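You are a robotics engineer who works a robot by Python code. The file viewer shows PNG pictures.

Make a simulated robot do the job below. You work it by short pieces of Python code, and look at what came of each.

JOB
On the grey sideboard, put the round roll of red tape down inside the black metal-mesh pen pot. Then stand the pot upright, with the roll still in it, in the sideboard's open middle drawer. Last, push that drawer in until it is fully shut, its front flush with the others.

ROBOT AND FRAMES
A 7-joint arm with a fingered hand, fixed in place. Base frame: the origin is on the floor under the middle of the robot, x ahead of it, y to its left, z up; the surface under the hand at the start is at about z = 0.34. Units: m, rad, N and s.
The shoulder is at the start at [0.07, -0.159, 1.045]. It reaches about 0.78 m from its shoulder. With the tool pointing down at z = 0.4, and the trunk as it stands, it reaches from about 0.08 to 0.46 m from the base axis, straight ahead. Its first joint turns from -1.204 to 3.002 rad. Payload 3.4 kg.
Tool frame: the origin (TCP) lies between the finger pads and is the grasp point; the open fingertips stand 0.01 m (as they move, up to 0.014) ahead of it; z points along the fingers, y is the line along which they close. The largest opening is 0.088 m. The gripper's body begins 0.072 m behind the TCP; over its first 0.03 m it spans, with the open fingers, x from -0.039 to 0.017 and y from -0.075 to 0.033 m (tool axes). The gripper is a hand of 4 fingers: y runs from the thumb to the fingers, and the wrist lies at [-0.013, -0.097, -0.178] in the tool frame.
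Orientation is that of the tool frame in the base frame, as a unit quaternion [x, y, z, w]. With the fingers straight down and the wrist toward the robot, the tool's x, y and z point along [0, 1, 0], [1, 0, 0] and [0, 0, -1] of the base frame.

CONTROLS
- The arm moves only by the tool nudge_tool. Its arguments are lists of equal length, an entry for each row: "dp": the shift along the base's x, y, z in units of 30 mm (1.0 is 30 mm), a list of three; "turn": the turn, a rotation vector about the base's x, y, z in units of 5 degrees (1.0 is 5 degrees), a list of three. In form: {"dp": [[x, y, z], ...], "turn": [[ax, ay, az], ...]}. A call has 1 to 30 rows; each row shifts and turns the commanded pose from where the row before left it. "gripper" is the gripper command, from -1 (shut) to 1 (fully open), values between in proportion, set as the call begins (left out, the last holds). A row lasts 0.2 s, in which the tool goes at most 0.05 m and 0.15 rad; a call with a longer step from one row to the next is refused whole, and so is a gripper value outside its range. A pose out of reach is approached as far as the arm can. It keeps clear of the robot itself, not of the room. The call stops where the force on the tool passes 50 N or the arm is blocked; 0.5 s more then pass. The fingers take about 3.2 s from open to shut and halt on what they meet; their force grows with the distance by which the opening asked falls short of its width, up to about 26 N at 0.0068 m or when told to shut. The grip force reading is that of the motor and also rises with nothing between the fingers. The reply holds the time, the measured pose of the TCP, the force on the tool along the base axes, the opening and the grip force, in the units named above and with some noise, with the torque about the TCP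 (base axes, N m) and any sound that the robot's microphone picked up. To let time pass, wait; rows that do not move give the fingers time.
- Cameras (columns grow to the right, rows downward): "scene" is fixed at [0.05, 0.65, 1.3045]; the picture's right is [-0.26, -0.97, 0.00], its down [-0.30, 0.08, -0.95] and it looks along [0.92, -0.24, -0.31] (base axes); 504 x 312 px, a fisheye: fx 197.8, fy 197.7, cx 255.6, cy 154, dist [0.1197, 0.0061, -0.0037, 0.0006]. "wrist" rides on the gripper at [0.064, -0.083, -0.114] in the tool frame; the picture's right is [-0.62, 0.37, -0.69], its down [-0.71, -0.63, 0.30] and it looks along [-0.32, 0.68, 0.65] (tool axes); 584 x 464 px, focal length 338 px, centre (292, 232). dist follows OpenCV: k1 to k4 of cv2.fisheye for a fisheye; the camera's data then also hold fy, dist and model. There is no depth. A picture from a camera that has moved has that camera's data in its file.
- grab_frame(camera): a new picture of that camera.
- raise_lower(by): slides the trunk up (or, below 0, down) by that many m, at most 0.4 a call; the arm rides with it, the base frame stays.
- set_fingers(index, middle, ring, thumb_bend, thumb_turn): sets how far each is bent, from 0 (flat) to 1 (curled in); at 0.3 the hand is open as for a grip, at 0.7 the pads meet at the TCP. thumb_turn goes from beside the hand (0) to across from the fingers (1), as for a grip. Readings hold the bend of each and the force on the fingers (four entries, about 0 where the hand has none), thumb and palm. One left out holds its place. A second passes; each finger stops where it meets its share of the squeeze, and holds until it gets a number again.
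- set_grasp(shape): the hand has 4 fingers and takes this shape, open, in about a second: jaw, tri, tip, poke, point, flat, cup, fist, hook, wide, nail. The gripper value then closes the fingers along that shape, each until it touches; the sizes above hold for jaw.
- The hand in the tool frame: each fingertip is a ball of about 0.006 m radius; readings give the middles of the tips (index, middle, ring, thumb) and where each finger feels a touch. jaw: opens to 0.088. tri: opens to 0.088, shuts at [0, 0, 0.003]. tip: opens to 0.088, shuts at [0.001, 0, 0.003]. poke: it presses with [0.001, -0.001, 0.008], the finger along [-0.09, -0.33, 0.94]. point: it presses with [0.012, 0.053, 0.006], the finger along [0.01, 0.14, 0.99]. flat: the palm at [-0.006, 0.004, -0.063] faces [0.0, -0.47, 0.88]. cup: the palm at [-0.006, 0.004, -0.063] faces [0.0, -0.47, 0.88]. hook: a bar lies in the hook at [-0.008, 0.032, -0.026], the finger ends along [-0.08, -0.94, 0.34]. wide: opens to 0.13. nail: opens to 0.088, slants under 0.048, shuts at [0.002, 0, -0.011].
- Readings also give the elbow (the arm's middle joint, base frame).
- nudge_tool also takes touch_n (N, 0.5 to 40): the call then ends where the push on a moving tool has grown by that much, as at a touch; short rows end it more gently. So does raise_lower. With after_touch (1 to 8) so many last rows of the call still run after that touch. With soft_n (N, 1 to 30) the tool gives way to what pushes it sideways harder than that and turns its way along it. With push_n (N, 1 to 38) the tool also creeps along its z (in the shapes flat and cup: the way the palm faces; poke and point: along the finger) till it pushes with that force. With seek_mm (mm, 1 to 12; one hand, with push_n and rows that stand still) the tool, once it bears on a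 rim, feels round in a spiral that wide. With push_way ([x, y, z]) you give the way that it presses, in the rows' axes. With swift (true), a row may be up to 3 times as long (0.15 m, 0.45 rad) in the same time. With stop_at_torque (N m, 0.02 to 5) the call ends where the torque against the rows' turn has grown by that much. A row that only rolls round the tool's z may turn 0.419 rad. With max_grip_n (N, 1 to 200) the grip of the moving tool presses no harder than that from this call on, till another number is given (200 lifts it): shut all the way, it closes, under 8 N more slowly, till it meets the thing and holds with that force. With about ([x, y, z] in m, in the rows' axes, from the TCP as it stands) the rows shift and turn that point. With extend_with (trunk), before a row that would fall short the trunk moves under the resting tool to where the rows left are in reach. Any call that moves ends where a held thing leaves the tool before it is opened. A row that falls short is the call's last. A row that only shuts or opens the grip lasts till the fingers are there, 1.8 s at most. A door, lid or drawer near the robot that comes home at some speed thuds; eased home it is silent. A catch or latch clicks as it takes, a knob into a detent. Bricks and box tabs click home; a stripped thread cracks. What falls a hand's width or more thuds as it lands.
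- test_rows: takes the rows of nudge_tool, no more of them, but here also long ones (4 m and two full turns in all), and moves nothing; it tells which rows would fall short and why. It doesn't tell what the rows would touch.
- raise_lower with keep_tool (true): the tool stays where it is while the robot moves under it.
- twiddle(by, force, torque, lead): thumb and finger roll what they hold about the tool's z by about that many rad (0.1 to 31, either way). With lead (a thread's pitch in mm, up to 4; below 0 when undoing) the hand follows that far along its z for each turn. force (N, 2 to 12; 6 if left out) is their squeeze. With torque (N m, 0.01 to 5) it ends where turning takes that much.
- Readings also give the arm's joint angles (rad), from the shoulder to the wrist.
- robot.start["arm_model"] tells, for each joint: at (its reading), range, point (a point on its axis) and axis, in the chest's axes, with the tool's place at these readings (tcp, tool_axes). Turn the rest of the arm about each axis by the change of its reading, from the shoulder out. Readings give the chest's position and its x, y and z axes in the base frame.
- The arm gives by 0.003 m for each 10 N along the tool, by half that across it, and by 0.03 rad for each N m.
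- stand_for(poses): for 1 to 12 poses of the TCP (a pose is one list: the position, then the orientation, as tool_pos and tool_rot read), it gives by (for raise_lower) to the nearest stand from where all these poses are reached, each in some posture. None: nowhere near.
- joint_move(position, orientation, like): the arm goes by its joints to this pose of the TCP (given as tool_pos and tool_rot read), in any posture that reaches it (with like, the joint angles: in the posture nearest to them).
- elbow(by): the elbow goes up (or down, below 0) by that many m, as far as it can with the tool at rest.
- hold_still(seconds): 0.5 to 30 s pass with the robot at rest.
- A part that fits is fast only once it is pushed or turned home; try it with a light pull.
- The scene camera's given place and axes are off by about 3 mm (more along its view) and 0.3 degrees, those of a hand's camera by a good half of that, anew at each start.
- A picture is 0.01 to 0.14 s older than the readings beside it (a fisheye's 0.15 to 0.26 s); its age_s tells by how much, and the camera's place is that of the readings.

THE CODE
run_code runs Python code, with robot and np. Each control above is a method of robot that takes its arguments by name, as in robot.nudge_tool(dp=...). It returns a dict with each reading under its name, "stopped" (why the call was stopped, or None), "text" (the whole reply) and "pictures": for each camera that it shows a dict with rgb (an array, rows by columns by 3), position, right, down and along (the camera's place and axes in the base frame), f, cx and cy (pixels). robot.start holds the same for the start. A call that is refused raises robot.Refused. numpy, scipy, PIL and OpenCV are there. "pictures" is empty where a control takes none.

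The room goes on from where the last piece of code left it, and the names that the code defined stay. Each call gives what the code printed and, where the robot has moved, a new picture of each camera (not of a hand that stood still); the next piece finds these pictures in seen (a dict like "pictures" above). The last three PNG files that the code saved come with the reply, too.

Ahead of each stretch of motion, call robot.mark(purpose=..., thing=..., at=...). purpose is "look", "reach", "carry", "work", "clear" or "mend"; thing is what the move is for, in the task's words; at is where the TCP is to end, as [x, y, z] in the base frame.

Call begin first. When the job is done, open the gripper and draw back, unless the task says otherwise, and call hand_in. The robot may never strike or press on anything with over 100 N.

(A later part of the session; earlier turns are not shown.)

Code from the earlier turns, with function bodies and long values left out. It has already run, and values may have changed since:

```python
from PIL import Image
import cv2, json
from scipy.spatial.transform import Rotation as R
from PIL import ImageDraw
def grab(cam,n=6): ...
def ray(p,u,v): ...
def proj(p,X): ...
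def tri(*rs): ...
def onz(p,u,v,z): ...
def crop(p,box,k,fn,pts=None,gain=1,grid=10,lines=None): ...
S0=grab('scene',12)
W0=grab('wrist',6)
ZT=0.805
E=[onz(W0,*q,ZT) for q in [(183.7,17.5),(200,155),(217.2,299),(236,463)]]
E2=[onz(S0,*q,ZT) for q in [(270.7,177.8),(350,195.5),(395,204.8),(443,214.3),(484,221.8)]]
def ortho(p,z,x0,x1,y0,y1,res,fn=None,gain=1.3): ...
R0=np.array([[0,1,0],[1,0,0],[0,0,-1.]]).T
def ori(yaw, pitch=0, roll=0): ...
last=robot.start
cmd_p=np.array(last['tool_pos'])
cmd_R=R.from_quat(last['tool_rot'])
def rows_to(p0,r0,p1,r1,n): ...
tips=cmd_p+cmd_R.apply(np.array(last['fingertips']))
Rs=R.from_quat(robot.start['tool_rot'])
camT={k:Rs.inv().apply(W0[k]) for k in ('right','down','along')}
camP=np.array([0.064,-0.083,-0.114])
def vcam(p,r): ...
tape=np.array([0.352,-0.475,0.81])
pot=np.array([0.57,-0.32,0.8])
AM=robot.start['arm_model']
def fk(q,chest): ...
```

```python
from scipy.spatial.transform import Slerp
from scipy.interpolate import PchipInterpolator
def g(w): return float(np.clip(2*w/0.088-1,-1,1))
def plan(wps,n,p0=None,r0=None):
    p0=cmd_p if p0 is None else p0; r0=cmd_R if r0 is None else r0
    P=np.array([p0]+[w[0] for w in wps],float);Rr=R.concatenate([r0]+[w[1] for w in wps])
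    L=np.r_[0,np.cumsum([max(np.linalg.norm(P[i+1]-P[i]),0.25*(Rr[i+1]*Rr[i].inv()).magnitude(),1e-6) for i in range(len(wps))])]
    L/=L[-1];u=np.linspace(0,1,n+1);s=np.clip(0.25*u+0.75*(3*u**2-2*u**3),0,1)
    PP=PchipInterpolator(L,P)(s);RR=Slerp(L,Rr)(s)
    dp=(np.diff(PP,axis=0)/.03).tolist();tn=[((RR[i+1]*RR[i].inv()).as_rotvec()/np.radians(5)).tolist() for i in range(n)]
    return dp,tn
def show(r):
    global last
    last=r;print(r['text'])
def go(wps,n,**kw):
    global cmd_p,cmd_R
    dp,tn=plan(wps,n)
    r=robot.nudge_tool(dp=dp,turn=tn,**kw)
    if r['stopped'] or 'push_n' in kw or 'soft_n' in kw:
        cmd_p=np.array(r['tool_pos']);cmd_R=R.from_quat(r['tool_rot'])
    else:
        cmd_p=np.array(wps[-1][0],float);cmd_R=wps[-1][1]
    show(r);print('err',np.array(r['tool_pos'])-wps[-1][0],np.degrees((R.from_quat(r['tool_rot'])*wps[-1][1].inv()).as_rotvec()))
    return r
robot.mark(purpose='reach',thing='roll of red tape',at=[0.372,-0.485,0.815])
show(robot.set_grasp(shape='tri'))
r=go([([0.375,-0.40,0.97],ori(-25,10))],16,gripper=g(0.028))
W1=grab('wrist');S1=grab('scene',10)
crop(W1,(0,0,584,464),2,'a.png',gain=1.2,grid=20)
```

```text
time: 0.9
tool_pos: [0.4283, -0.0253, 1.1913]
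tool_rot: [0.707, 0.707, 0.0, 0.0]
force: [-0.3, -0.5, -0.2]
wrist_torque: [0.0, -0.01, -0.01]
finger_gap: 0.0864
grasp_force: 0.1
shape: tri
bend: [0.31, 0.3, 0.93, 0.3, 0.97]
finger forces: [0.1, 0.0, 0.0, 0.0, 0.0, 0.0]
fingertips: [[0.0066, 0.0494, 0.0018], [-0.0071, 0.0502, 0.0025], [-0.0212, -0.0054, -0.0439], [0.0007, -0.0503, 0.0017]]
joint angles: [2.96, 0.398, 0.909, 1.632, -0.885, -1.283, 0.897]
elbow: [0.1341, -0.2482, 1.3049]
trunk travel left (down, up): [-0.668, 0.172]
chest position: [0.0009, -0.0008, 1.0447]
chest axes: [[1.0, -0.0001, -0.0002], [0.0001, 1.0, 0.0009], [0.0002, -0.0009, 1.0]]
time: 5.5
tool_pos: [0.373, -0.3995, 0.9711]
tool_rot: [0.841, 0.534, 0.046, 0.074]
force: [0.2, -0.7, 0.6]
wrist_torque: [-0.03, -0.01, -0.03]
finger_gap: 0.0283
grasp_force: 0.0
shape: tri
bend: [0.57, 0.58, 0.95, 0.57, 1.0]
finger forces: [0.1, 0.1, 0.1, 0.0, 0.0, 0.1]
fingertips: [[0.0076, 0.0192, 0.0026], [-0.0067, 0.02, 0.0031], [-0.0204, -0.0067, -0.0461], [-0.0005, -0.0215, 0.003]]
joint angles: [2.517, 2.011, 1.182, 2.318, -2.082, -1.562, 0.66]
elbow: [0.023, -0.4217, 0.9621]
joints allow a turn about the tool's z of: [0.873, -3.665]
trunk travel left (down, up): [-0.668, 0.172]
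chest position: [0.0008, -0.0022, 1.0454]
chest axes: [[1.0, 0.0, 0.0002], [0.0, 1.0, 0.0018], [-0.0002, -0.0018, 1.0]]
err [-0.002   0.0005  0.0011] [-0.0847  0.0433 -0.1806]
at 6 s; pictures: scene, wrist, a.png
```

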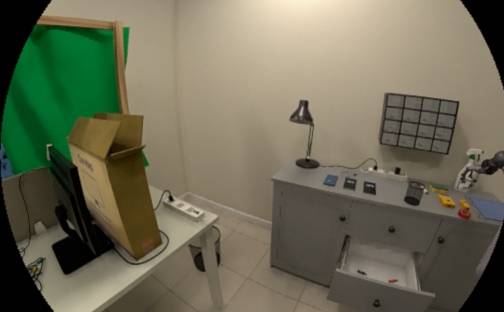

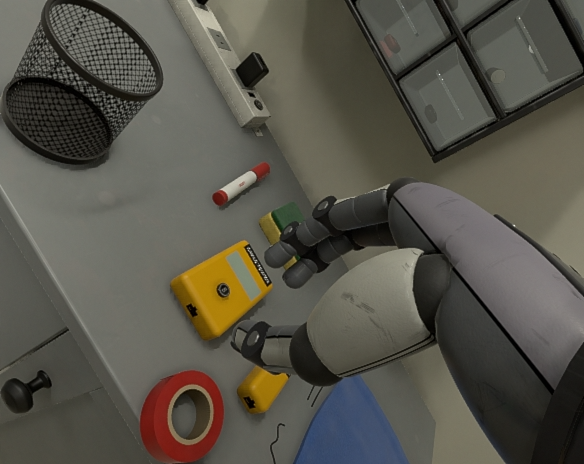

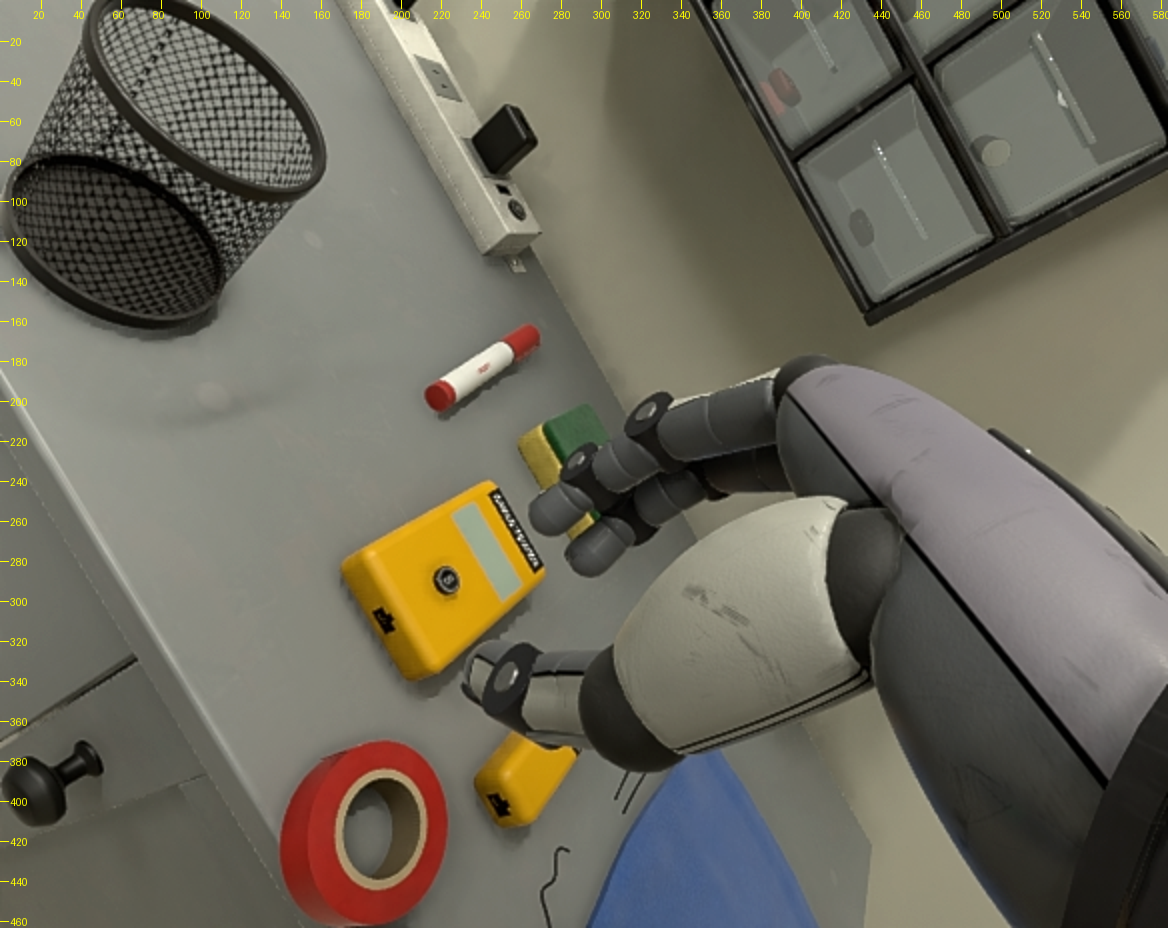

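```python
print('markerEnd',tri(ray(W0,323.3,426),ray(W1,218.5,198.5)))
print('spot',tri(ray(W0,268.5,429),ray(W1,106,198)))
print('marker label',tri(ray(W0,339.3,416),ray(W1,241.5,184)))
print('knobR',tri(ray(S0,440.4,240),ray(W1,16.5,394.5)))
crop(W1,(130,360,240,464),10,'a.png',gain=1.4)
crop(W1,(0,0,175,175),6,'b.png',gain=1.8)
ortho(W1,0.80,0.25,0.65,-0.65,-0.25,0.0004,'c.png')
```

```text
markerEnd (array([ 0.5783, -0.4778,  0.8059]), [0.0009, 0.0009])
spot (array([ 0.5137, -0.364 ,  0.7978]), [0.0002, 0.0002])
marker label (array([ 0.6116, -0.5027,  0.8163]), [0.0004, 0.0004])
knobR (array([ 0.3742, -0.3816,  0.6661]), [0.0009, 0.0009])
at 6 s; pictures: a.png, b.png, c.png
```

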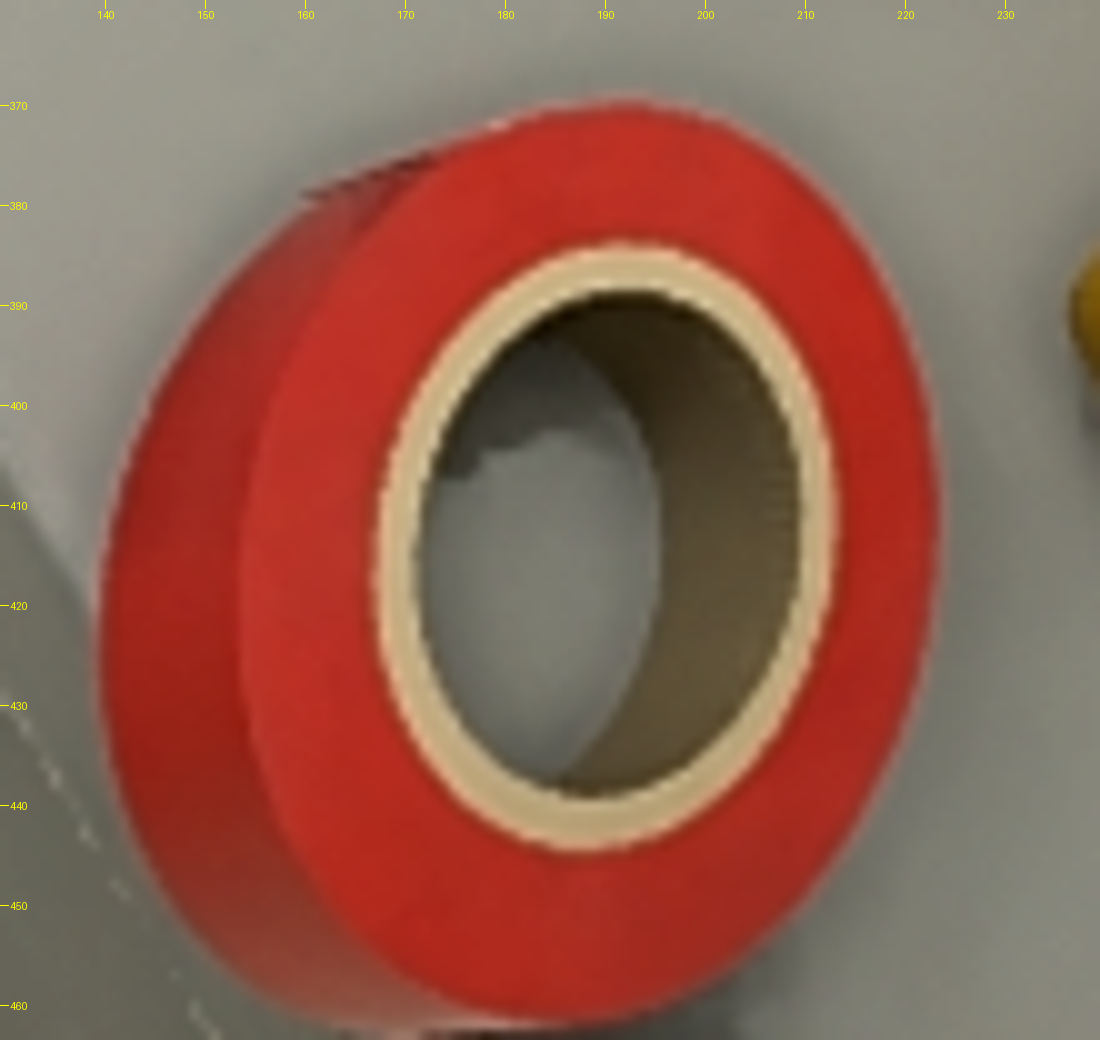

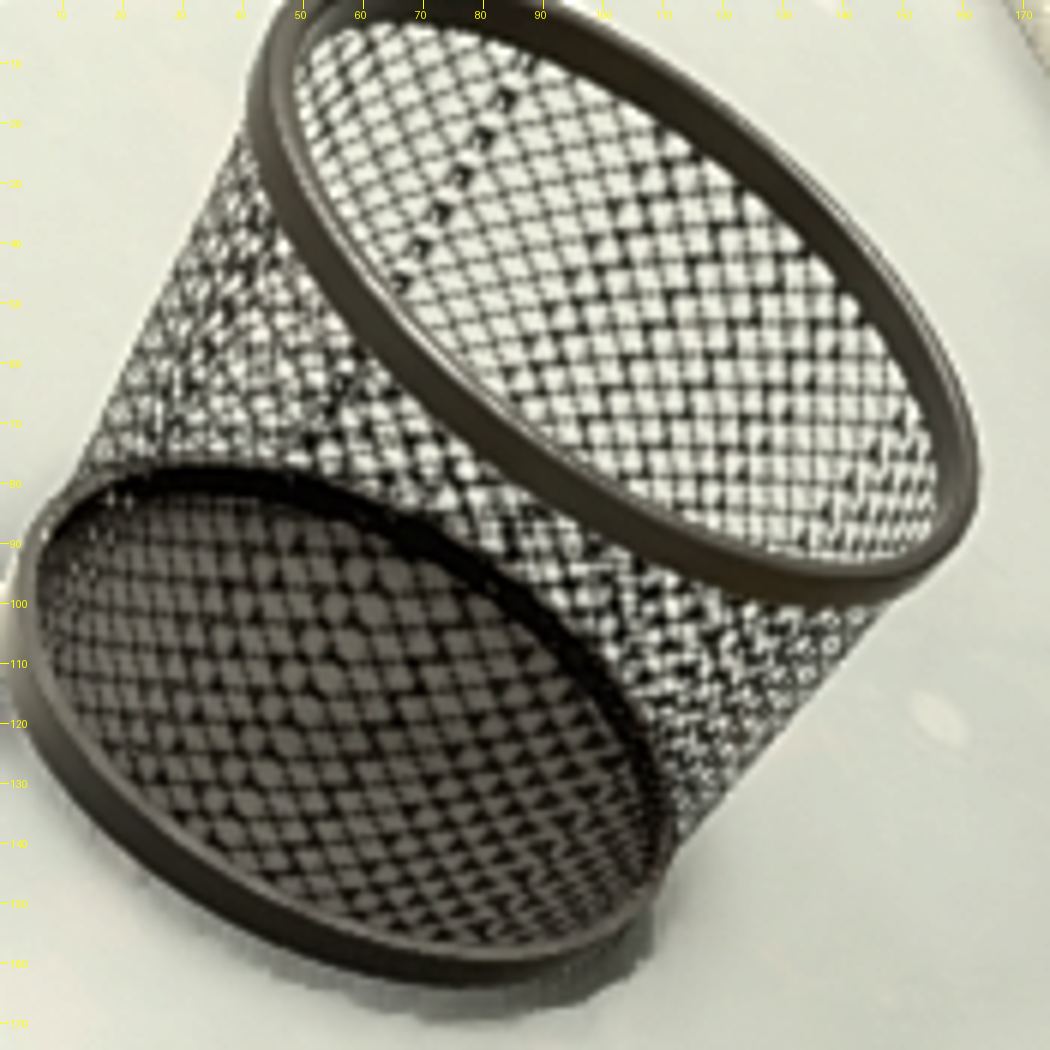

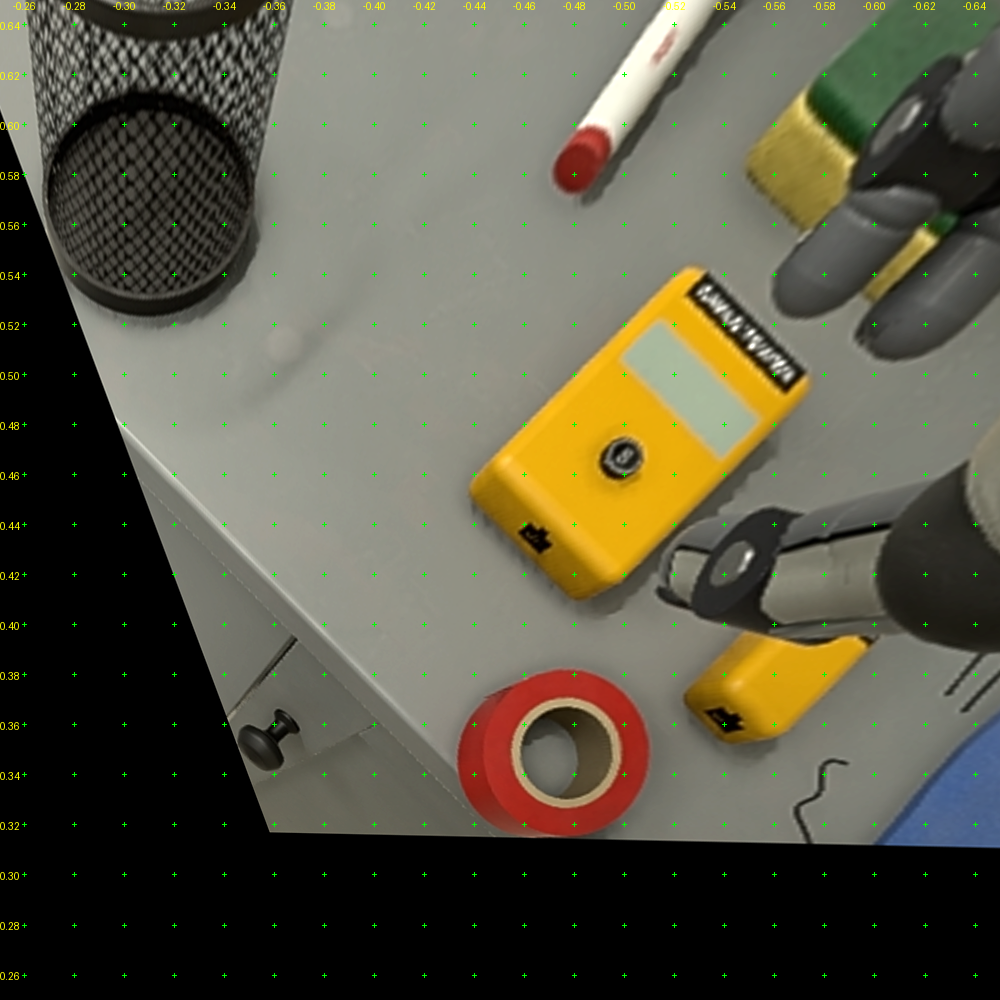

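```python
from scipy.optimize import least_squares
def px(box,k,pts): return [(box[0]+x/k-.5,box[1]+y/k-.5) for x,y in pts]
def cres(p,pts,c,rad,z): return [np.linalg.norm(onz(p,u,v,z)[:2]-c)-rad for u,v in pts]
b=(130,360);
t_top=px(b,10,[(625,100),(750,135),(860,238),(920,370),(942,520),(920,710),(850,865),(740,975),(580,1025),(240,600)])
t_bot=px(b,10,[(98,650),(112,510),(170,360),(250,250),(110,790),(160,910),(250,1000)])
t_in=px(b,10,[(630,290),(740,333),(800,500),(775,670),(690,770),(590,798),(480,745),(418,580),(445,430),(520,330)])
t_inb=px(b,10,[(662,540),(640,430),(590,360),(640,660),(590,745)])
p_top=px((0,0),6,[(660,55),(790,158),(900,285),(960,395),(975,470),(930,560),(840,578),(700,545),(560,465),(430,355),(330,235),(275,110),(290,25)])
p_bot=px((0,0),6,[(12,690),(60,790),(150,880),(280,950),(400,982),(520,985),(600,955)])
for ZT in (0.797,0.80):
    f=lambda x:np.r_[cres(W1,t_top,x[:2],x[2],ZT+x[4]),cres(W1,t_bot,x[:2],x[2],ZT),cres(W1,t_in,x[:2],x[3],ZT+x[4]),cres(W1,t_inb,x[:2],x[3],ZT)]
    o=least_squares(f,[.35,-.47,.03,.017,.02]);print('tape',o.x,np.abs(o.fun).max());TP=o.x
    f=lambda x:np.r_[cres(W1,p_top,x[:2],x[2],ZT+x[4]),cres(W1,p_bot,x[:2],x[3],ZT)]
    o=least_squares(f,[.57,-.31,.04,.04,.1]);print('pot',o.x,np.abs(o.fun).max());PT=o.x
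def circ(c,rad,z,n=60):
    a=np.linspace(0,2*np.pi,n);return np.c_[c[0]+rad*np.cos(a),c[1]+rad*np.sin(a),np.full(n,z)]
C=[circ(PT,PT[2],ZT+PT[4]),circ(PT,PT[3],ZT),circ(TP,TP[2],ZT),circ(TP,TP[2],ZT+TP[4]),circ(TP,TP[3],ZT+TP[4])]
crop(S0,(395,170,485,230),12,'a.png',gain=1.4,lines=[proj(S0,c) for c in C])
crop(W0,(240,360,340,440),10,'b.png',gain=1.6,lines=[proj(W0,c) for c in C])
crop(W1,(0,0,175,175),6,'c.png',gain=1.8,lines=[proj(W1,c) for c in C])
```

```text
tape [ 0.3464 -0.4655  0.0316  0.0175  0.0195] 0.0006497912816361001
pot [ 0.5664 -0.3089  0.0412  0.0409  0.0983] 0.001159911875292706
tape [ 0.346  -0.4637  0.0313  0.0173  0.0193] 0.0006426139165087441
pot [ 0.5635 -0.3088  0.0407  0.0405  0.0973] 0.001147099855257204
at 6 s; pictures: a.png, b.png, c.png
```

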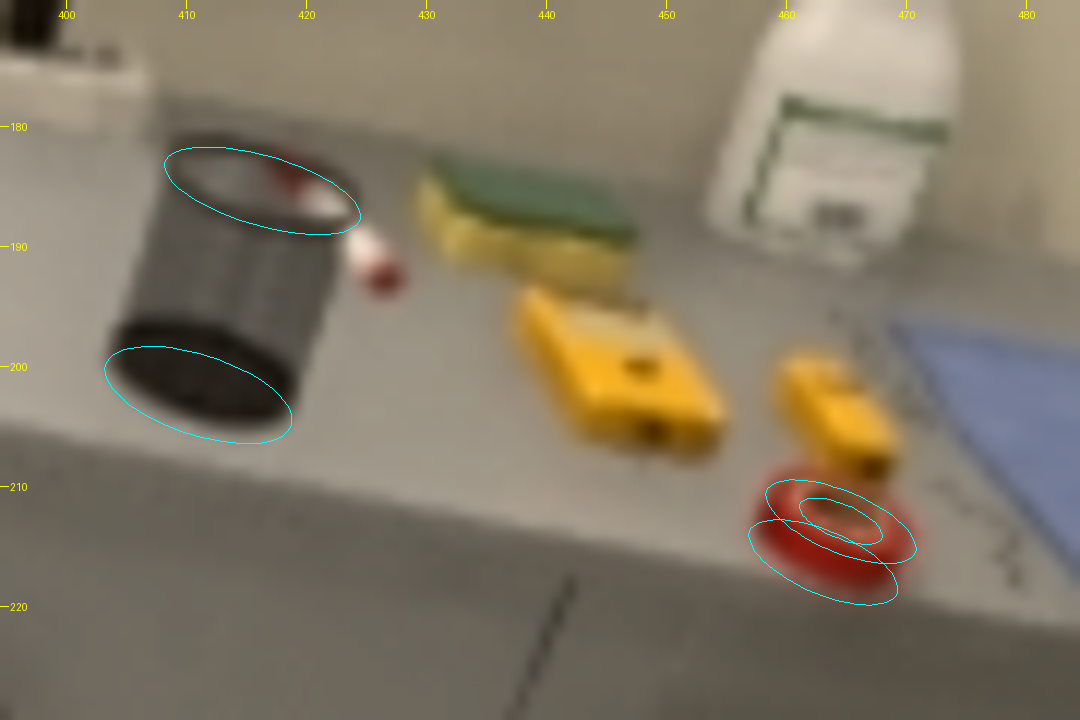

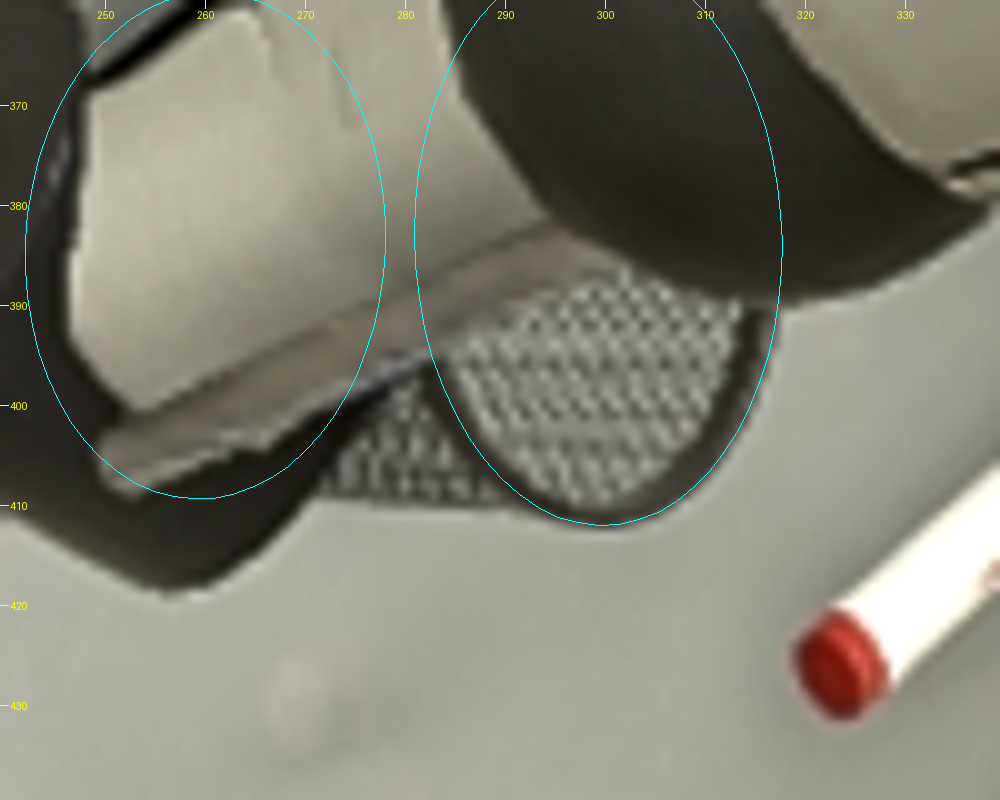

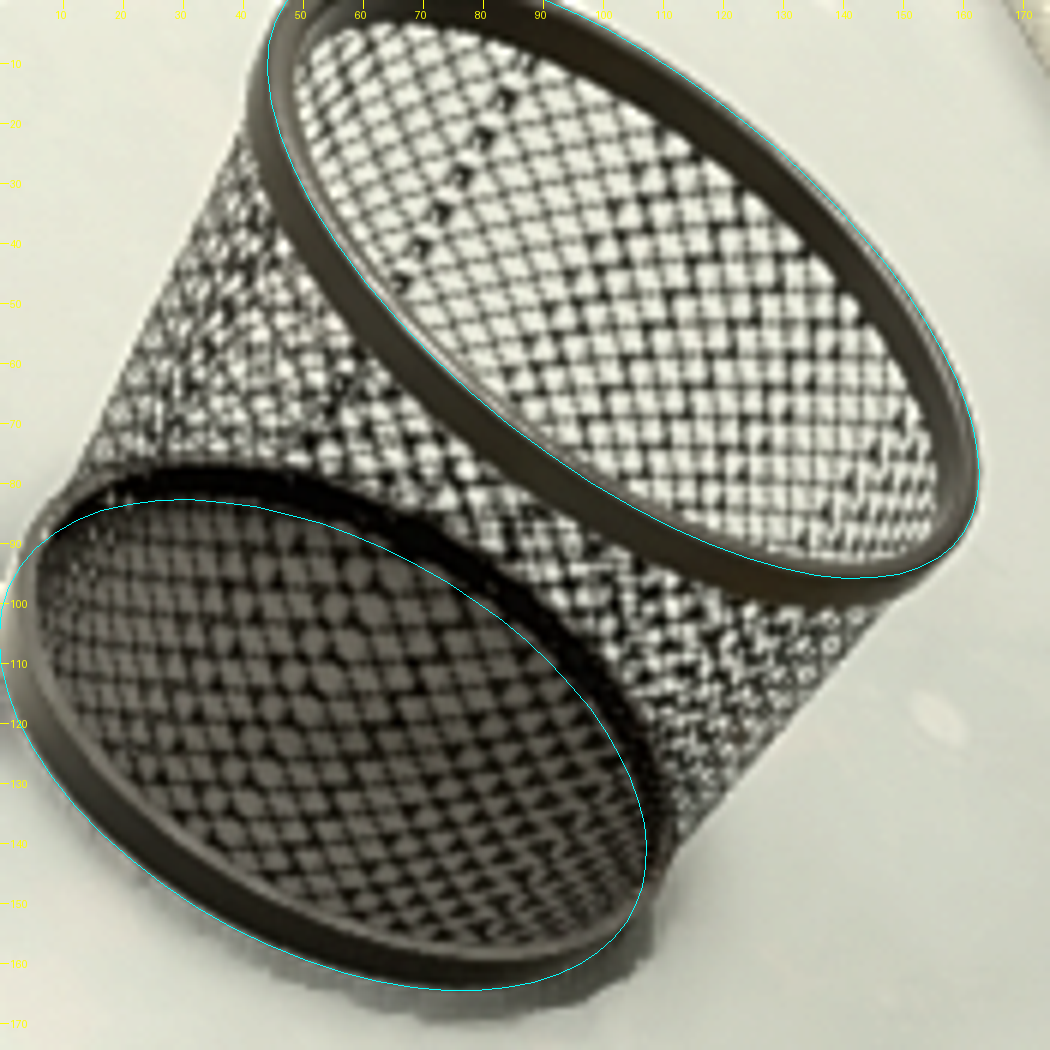

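```python
TC=vcam([0,0,0],R.identity())
def onx(u,v,x):
    o,d=ray(TC,u,v);X=o+d*(x-o[0])/d[0];return X,round(float((X-o)@TC['along']/338.4*1000),3)
for nm,u,v,x in [('i DIP open',309,212,.013),('i PIP open',333,201,.015),('i MCP',405,198,.010),('i DIP 28',288,232,.0145),('i PIP 28',324,206,.016),
 ('t IP open',231,376,.009),('t MCP open',315,355,.001),('t IP 28',253,338,.008),('t MCP 28',322,353,0),('t base',430,298,0),('nail open',204,424,0.0007)]:
    print(nm,*onx(u,v,x))
ft=np.array(last['fingertips'])
crop(W1,(215,165,455,400),5,'a.png',gain=1.8,pts=proj(TC,ft))
crop(S1,(440,130,504,200),14,'b.png',gain=1.8)
```

```text
i DIP open [ 0.013   0.0375 -0.0163] 0.481
i PIP open [ 0.015   0.0324 -0.0346] 0.434
i MCP [ 0.01    0.0193 -0.0681] 0.347
i DIP 28 [ 0.0145  0.0231 -0.0108] 0.461
i PIP 28 [ 0.016   0.0293 -0.0315] 0.432
t IP open [ 0.009  -0.0457 -0.0175] 0.314
t MCP open [ 0.001  -0.0347 -0.042 ] 0.297
t IP 28 [ 0.008  -0.0308 -0.0168] 0.347
t MCP 28 [ 0.     -0.0334 -0.0434] 0.298
t base [ 0.     -0.0194 -0.0756] 0.264
nail open [ 0.0007 -0.0572 -0.0021] 0.329
at 6 s; pictures: a.png, b.png
```

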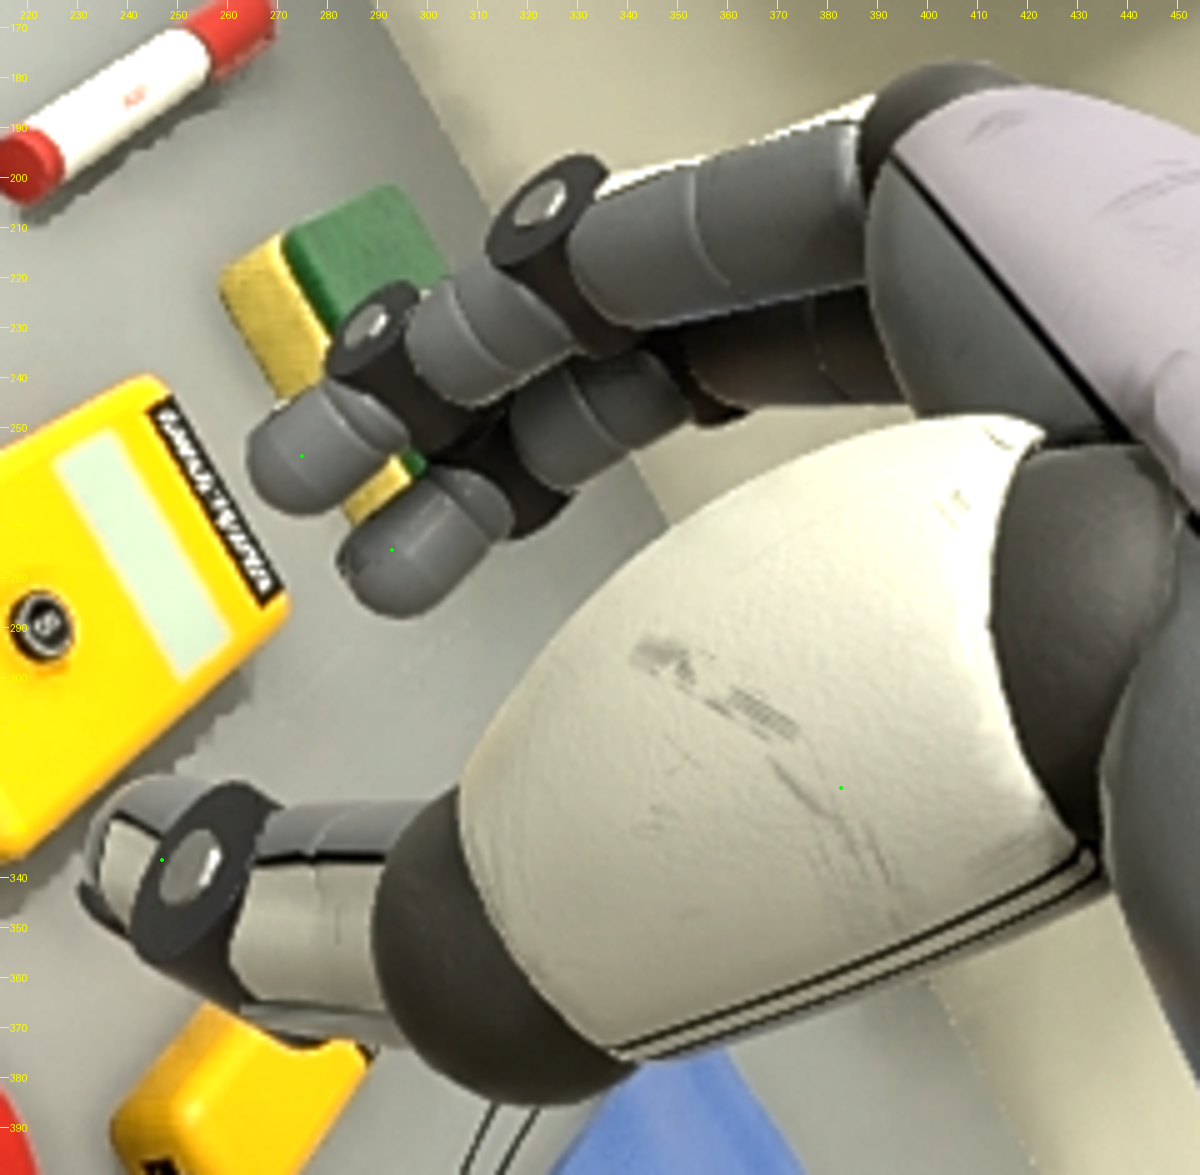

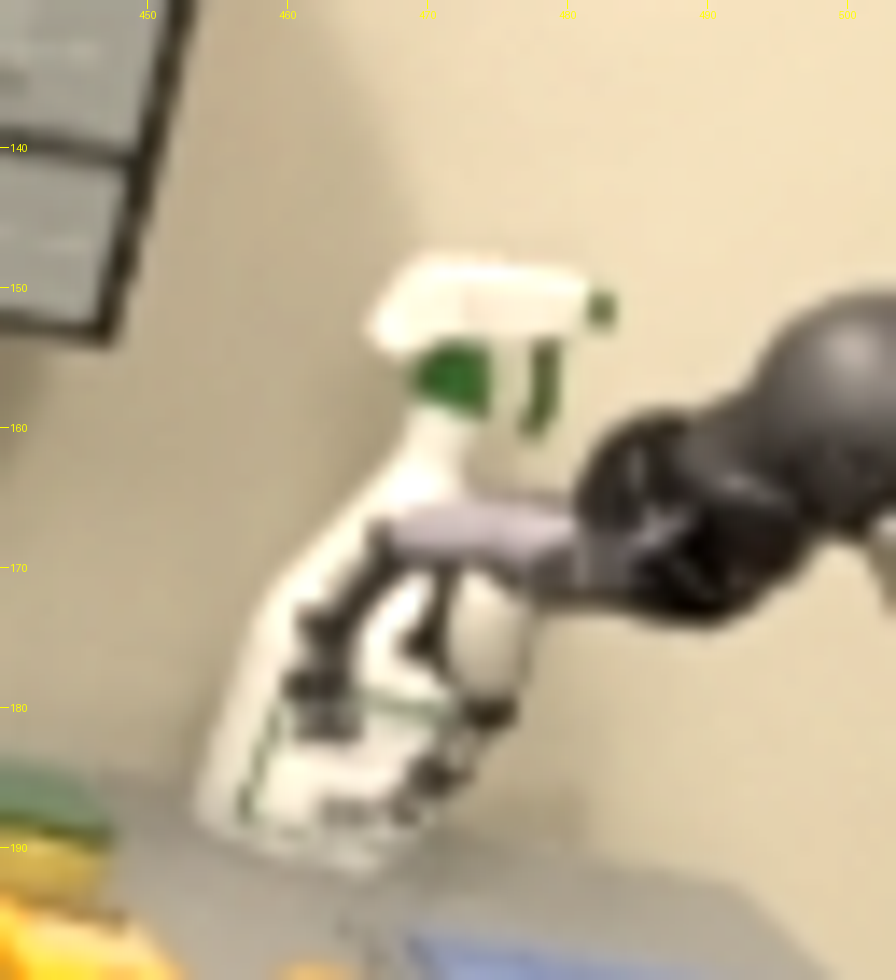

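```python
ZT=0.80
def seg(a,b,ra,rb,n=8): return [np.r_[np.array(a)*(1-t)+np.array(b)*t,ra*(1-t)+rb*t] for t in np.linspace(0,1,n)]
def hand(yf=0.0142,yt=-0.0152):
    H=[]
    for xt,xm in ((0.0075,0.011),(-0.0068,-0.008)):
        dip=0.024+(yf-0.019)*0.5;pip=0.0293+(yf-0.019)*0.11
        H+=seg([xt,yf,.003],[xt,dip,-.0105],.006,.0063)+seg([xt,dip,-.0105],[(xt+xm)/2,pip,-.031],.0063,.007)+seg([(xt+xm)/2,pip,-.031],[xm,.019,-.068],.007,.0085)
    ip=-0.031+(yt+0.0215)*0.55
    H+=seg([0,yt,.003],[0,ip,-.0165],.007,.0075)+seg([0,ip,-.0165],[0,-.0334,-.0434],.0075,.0095)+seg([0,-.0334,-.0434],[0,-.019,-.076],.0105,.016)
    H+=seg([-.028,.017,-.069],[-.025,.014,-.033],.0085,.007)+seg([-.025,.014,-.033],[-.022,-.005,-.032],.007,.0063)
    return np.array(H)
def rollpts(pg):
    a=np.linspace(0,2*np.pi,48);P=[]
    for h in (-.0096,.0096): P.append(np.c_[.0233+.0313*np.cos(a),.0313*np.sin(a),np.full(48,h)])
    P=ori(0,pg).inv().apply(np.vstack(P))+[0,0,.003];return np.c_[P,np.zeros(len(P))]
from scipy.optimize import minimize
def need(H,r,depth):
    P=r.apply(H[:,:3]);h=P[:,2]-depth;rr=H[:,3]
    ok=h<rr+1e-9;re=np.where(h<=0,rr,np.sqrt(np.clip(rr**2-h**2,0,None)))[ok];P=P[ok]
    o=minimize(lambda c:(np.linalg.norm(P[:,:2]-c,axis=1)+re).max(),[.012,0.001],method='Nelder-Mead',options=dict(xatol=1e-5,fatol=1e-6))
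    return o.fun,o.x,P[:,2].min()-depth
for pg in (12,20):
  H=np.r_[hand(),rollpts(pg)]
  for p in (-20,-25,-30,-35,-40):
    print(pg,p,[(d,round(need(H,ori(0,p),d)[0]*1000,1),round(94+need(H,ori(0,p),d)[2]*1000)) for d in (0.005,.015,.025,.035,.045)])
def test(wps,p0=None,r0=None):
    p0=cmd_p if p0 is None else p0; r0=cmd_R if r0 is None else r0
    dp=[];tn=[]
    for p,r in wps:
        a,b=rows_to(p0,r0,p,r,3);dp+=a;tn+=b;p0=np.array(p);r0=r
    return robot.test_rows(dp=dp,turn=tn)['text']
for yaw in (-20,-40):
    print(test([([0.33,-0.447,0.86],ori(-42,18)),([0.33,-0.447,0.81],ori(-42,18)),([0.35,-0.44,0.95],ori(-42,10)),([0.552,-0.305,0.97],ori(yaw,-30)),([0.552,-0.305,0.865],ori(yaw,-30))]))
```

```text
12 -20 [(0.005, np.float64(36.7), 49), (0.015, np.float64(37.9), 39), (0.025, np.float64(39.0), 29), (0.035, np.float64(39.0), 19), (0.045, np.float64(39.9), 9)]
12 -25 [(0.005, np.float64(35.4), 46), (0.015, np.float64(36.1), 36), (0.025, np.float64(37.5), 26), (0.035, np.float64(39.2), 16), (0.045, np.float64(41.1), 6)]
12 -30 [(0.005, np.float64(34.4), 43), (0.015, np.float64(36.0), 33), (0.025, np.float64(38.0), 23), (0.035, np.float64(40.4), 13), (0.045, np.float64(42.9), 3)]
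12 -35 [(0.005, np.float64(34.7), 40), (0.015, np.float64(36.9), 30), (0.025, np.float64(39.2), 20), (0.035, np.float64(42.2), 10), (0.045, np.float64(45.0), 0)]
12 -40 [(0.005, np.float64(35.3), 38), (0.015, np.float64(38.2), 28), (0.025, np.float64(41.3), 18), (0.035, np.float64(45.0), 8), (0.045, np.float64(46.5), -2)]
20 -20 [(0.005, np.float64(35.4), 44), (0.015, np.float64(36.4), 34), (0.025, np.float64(37.5), 24), (0.035, np.float64(38.3), 14), (0.045, np.float64(39.7), 4)]
20 -25 [(0.005, np.float64(34.3), 41), (0.015, np.float64(35.6), 31), (0.025, np.float64(37.5), 21), (0.035, np.float64(39.2), 11), (0.045, np.float64(41.1), 1)]
20 -30 [(0.005, np.float64(33.4), 38), (0.015, np.float64(36.0), 28), (0.025, np.float64(38.0), 18), (0.035, np.float64(40.4), 8), (0.045, np.float64(42.9), -2)]
20 -35 [(0.005, np.float64(34.7), 36), (0.015, np.float64(36.9), 26), (0.025, np.float64(39.2), 16), (0.035, np.float64(42.2), 6), (0.045, np.float64(45.0), -4)]
20 -40 [(0.005, np.float64(35.4), 35), (0.015, np.float64(38.2), 25), (0.025, np.float64(41.3), 15), (0.035, np.float64(45.0), 5), (0.045, np.float64(46.7), -5)]
every row is in reach
fingertips at the last pose, as now bent (base frame): [[0.569, -0.302, 0.853], [0.564, -0.316, 0.853], [0.561, -0.33, 0.91], [0.533, -0.298, 0.874]]
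every row is in reach
fingertips at the last pose, as now bent (base frame): [[0.569, -0.309, 0.853], [0.559, -0.32, 0.853], [0.552, -0.332, 0.91], [0.536, -0.292, 0.874]]
at 6 s; pictures: scene, wrist
```

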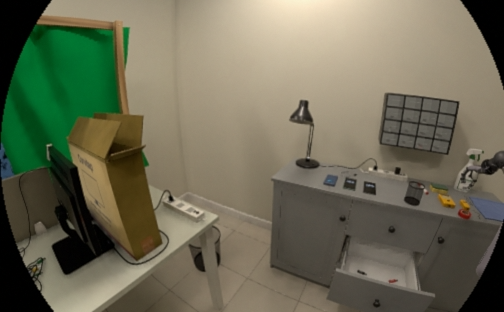

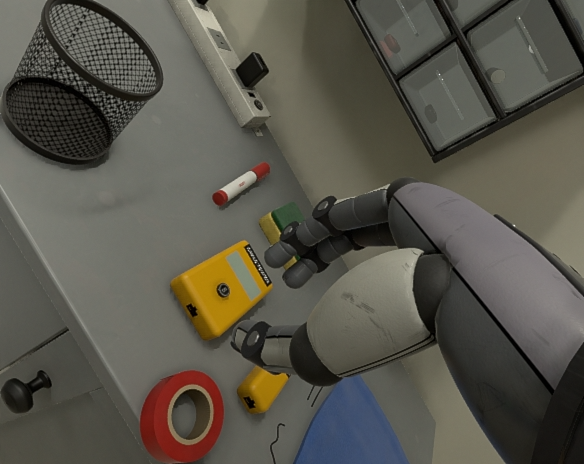

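```python
YAW=-42;PG=17
hd=lambda y:np.array([np.cos(np.radians(y)),np.sin(np.radians(y)),0])
Rg=ori(YAW,PG)
G=np.array([TP[0],TP[1],ZT+.0096])-0.0236*hd(YAW)-Rg.apply([0.0003,-.0008,.003]);print(G)
robot.mark(purpose='reach',thing='roll of red tape',at=G.round(4).tolist())
r=go([(G+[0,0,.036],Rg)],10,gripper=g(0.032))
W2=grab('wrist')
C=[circ(TP,TP[2],ZT),circ(TP,TP[2],ZT+TP[4]),circ(TP,TP[3],ZT+TP[4])]
crop(W2,(130,190,340,400),5,'a.png',gain=1.4,lines=[proj(W2,c) for c in C])
```

```text
[ 0.3282 -0.448   0.8127]
time: 8.2
tool_pos: [0.3261, -0.4463, 0.8502]
tool_rot: [0.904, 0.403, 0.061, 0.133]
force: [-0.4, 0.2, 0.8]
wrist_torque: [-0.01, -0.01, -0.04]
finger_gap: 0.0318
grasp_force: 0.0
shape: tri
bend: [0.56, 0.56, 0.95, 0.57, 1.0]
finger forces: [0.0, 0.0, 0.0, 0.0, 0.1, 0.1]
fingertips: [[0.0084, 0.0217, 0.0032], [-0.0071, 0.0219, 0.0031], [-0.0204, -0.0067, -0.0461], [0.0007, -0.0232, 0.0022]]
joint angles: [2.185, 2.386, 1.018, 2.442, -2.649, -1.21, 0.902]
elbow: [-0.0732, -0.3671, 0.9247]
joints allow a turn about the tool's z of: [1.745, -3.84]
trunk travel left (down, up): [-0.668, 0.172]
chest position: [-0.0001, -0.0015, 1.0461]
chest axes: [[1.0, 0.0, 0.0005], [0.0, 1.0, 0.0017], [-0.0005, -0.0017, 1.0]]
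err [-0.0021  0.0017  0.0015] [0.2532 0.0171 0.0807]
at 8 s; pictures: scene, wrist, a.png
```

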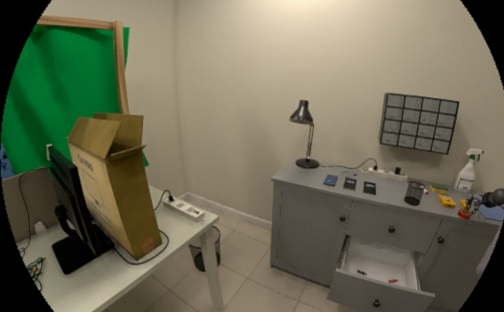

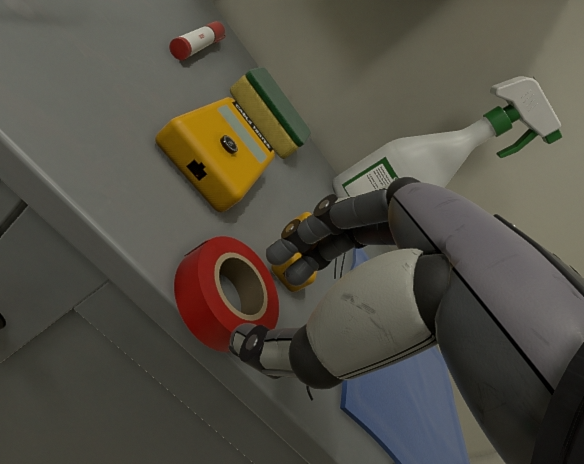

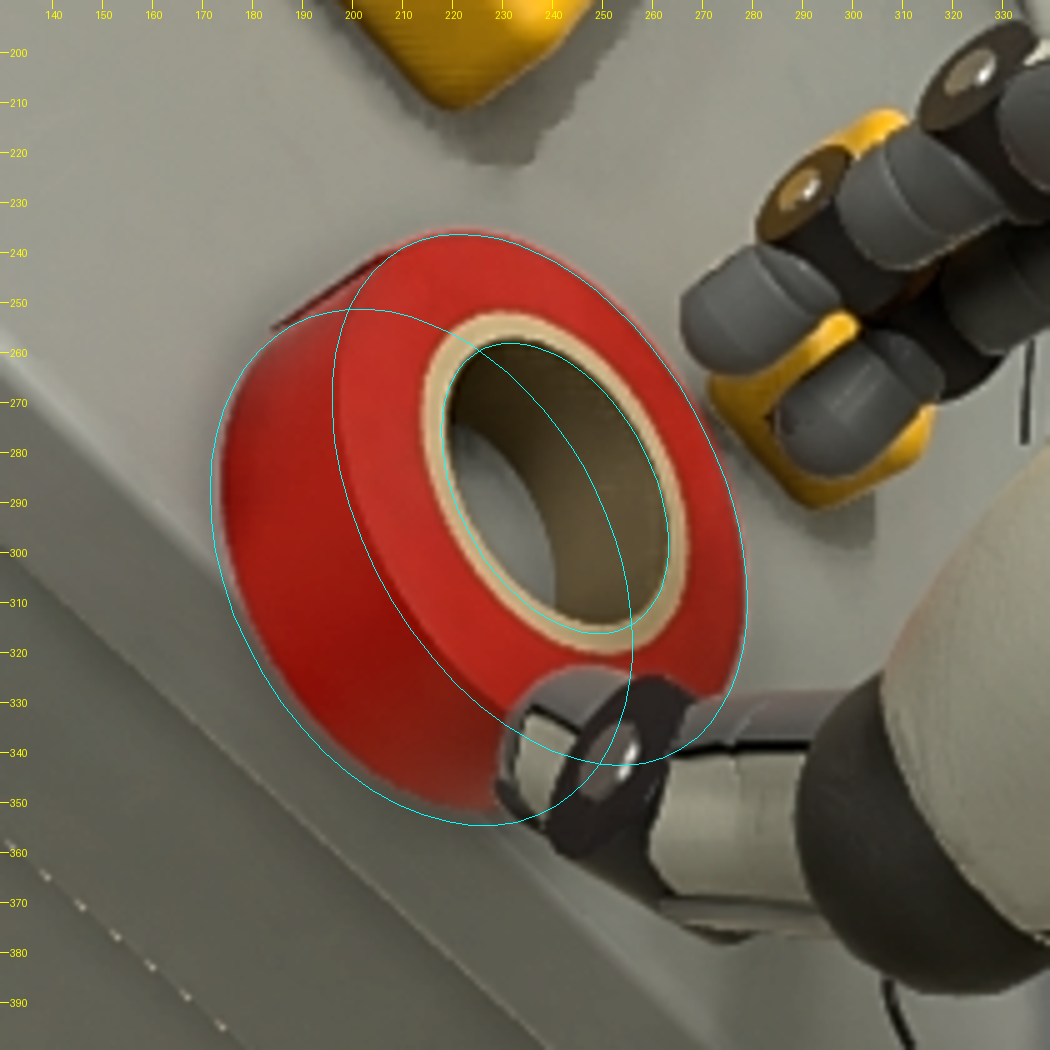

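```python
b=(130,190)
t2_top=px(b,5,[(460,232),(560,270),(660,370),(725,490),(747,600),(730,680),(440,645),(380,550)])
t2_bot=px(b,5,[(220,480),(235,390),(245,610),(310,715),(400,790),(470,810)])
t2_in=px(b,5,[(508,338),(580,370),(640,450),(668,545),(650,605),(605,624),(535,590),(470,505),(445,415),(462,360)])
f=lambda x:np.r_[cres(W1,t_top,x[:2],x[2],x[5]+x[4]),cres(W1,t_bot,x[:2],x[2],x[5]),cres(W1,t_in,x[:2],x[3],x[5]+x[4]),cres(W2,t2_top,x[:2],x[2],x[5]+x[4]),cres(W2,t2_bot,x[:2],x[2],x[5]),cres(W2,t2_in,x[:2],x[3],x[5]+x[4])]
o=least_squares(f,list(TP)+[.8]);print(o.x,np.abs(o.fun).max());TP2=o.x
def pose(n=6):
    rs=[robot.grab_frame(camera='wrist') for _ in range(n)]
    print(rs[0].keys()) if 'tool_pos' not in rs[0] else None
    return np.mean([r['tool_pos'] for r in rs],0),R.from_quat([r['tool_rot'] for r in rs]).mean(),np.mean([r['fingertips'] for r in rs],0)
try:
    p,rr,ft=pose();print(p,ft)
    print(proj(TC,ft))
except Exception as e: print(e)
```

```text
[ 0.346  -0.463   0.0308  0.0169  0.0188  0.8013] 0.001895239202154897
dict_keys(['stopped', 'text', 'taken', 'pictures'])
'tool_pos'
at 8 s; pictures: none, as the robot has not moved
```

```python
def sync():
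    global cmd_p,cmd_R
    cmd_p=np.array(last['tool_pos']);cmd_R=R.from_quat(last['tool_rot'])
sync()
G=np.array([TP2[0],TP2[1],0.8100])-0.0232*hd(YAW)-Rg.apply([0.0006,-.0008,.003]);print(G)
r=go([(G+[0,0,.02],Rg),(G,Rg)],6,touch_n=4)
W3=grab('wrist')
crop(W3,(170,190,380,400),5,'a.png',gain=1.4)
```

```text
[ 0.3283 -0.4479  0.8131]
time: 10.2
tool_pos: [0.3293, -0.4484, 0.813]
tool_rot: [0.904, 0.401, 0.058, 0.136]
force: [-0.3, 0.5, 0.5]
wrist_torque: [0.01, -0.01, 0.02]
finger_gap: 0.0318
grasp_force: 0.0
shape: tri
bend: [0.56, 0.56, 0.95, 0.57, 1.0]
finger forces: [0.0, 0.0, 0.0, 0.1, 0.1, 0.0]
fingertips: [[0.0084, 0.0217, 0.0032], [-0.0071, 0.0219, 0.0031], [-0.0204, -0.0067, -0.0461], [0.0007, -0.0232, 0.0022]]
joint angles: [2.11, 2.363, 0.916, 2.396, -2.78, -1.101, 1.018]
elbow: [-0.0772, -0.3744, 0.9332]
joints allow a turn about the tool's z of: [1.745, -0.873]
trunk travel left (down, up): [-0.668, 0.172]
chest position: [-0.0009, -0.0034, 1.0449]
chest axes: [[1.0, 0.0, 0.0006], [0.0, 1.0, 0.0017], [-0.0006, -0.0017, 1.0]]
err [ 0.001  -0.0005 -0.0001] [-0.1818  0.1585 -0.1934]
at 10 s; pictures: scene, wrist, a.png
```

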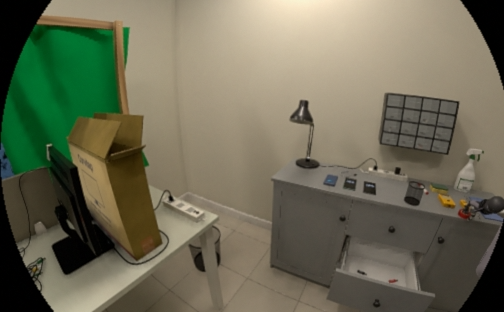

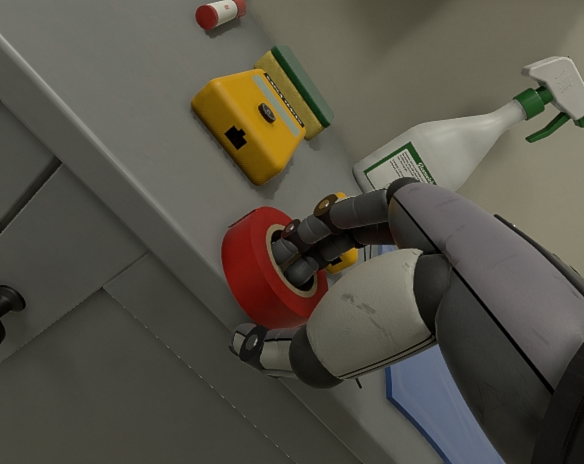

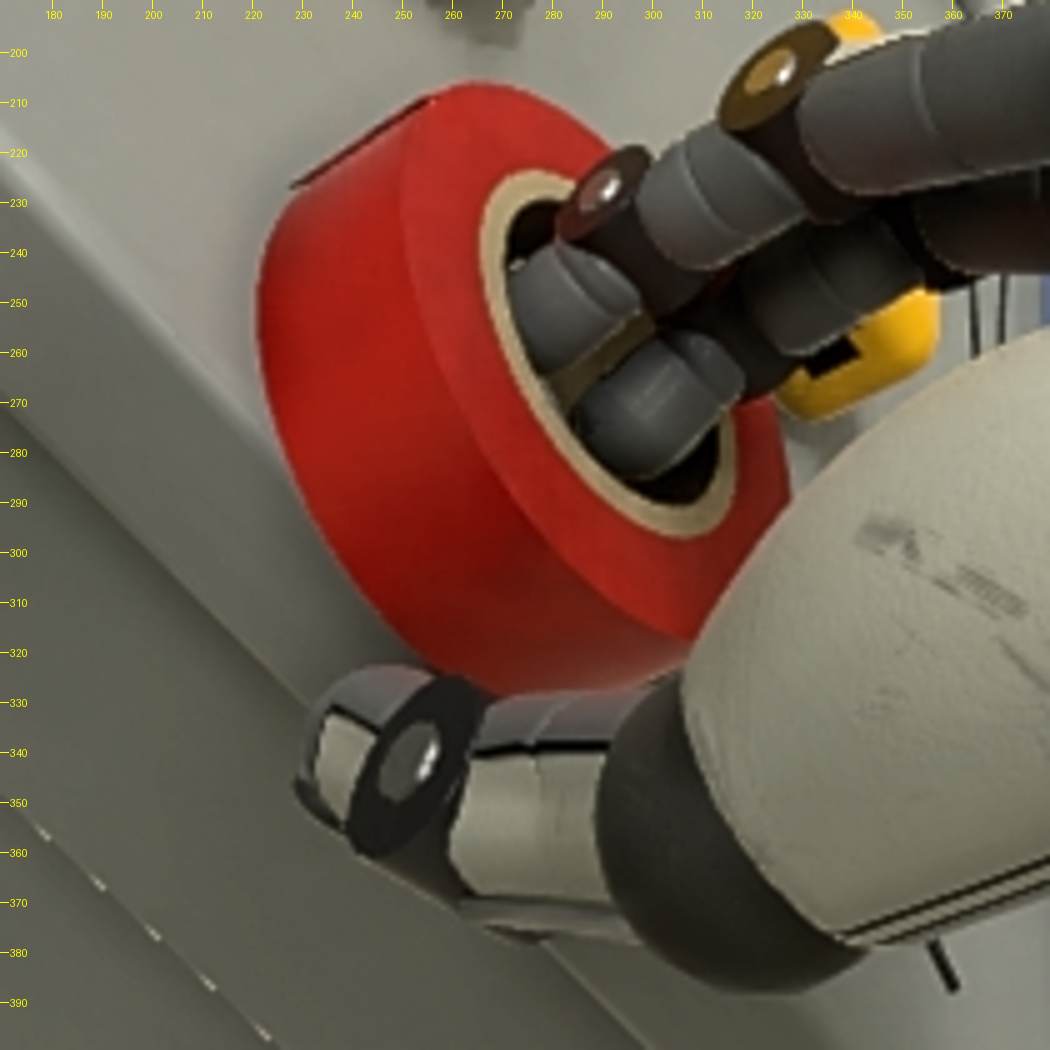

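```python
def still(n,**kw):
    r=robot.nudge_tool(dp=[[0,0,0]]*n,turn=[[0,0,0]]*n,**kw);show(r);return r
still(1,gripper=-1,max_grip_n=9)
W4=grab('wrist')
crop(W4,(170,190,380,400),5,'a.png',gain=1.4)
```

```text
time: 12.1
tool_pos: [0.3294, -0.4484, 0.8128]
tool_rot: [0.904, 0.401, 0.058, 0.136]
force: [0.1, 0.2, 0.0]
mean force: [-0.02, 0.09, 0.29]
wrist_torque: [0.03, -0.01, -0.02]
finger_gap: 0.0128
grasp_force: 9.0
shape: tri
bend: [0.65, 0.66, 0.99, 0.64, 1.0]
finger forces: [4.3, 3.6, 0.1, 0.0, 7.8, 0.1]
fingertips: [[0.0066, 0.012, 0.0025], [-0.0071, 0.0109, 0.0028], [-0.0208, -0.0065, -0.053], [0.0005, -0.0119, 0.002]]
touch: [[0.0087, 0.0081, 0.0018], [-0.0102, 0.008, 0.0022], -, [0.0007, -0.0087, 0.0033]]
joint angles: [2.11, 2.365, 0.916, 2.396, -2.78, -1.1, 1.018]
elbow: [-0.0772, -0.3744, 0.9332]
joints allow a turn about the tool's z of: [1.745, -0.873]
trunk travel left (down, up): [-0.668, 0.172]
chest position: [-0.0009, -0.0034, 1.0449]
chest axes: [[1.0, 0.0, 0.0005], [0.0, 1.0, 0.0017], [-0.0005, -0.0017, 1.0]]
at 12 s; pictures: scene, wrist, a.png
```

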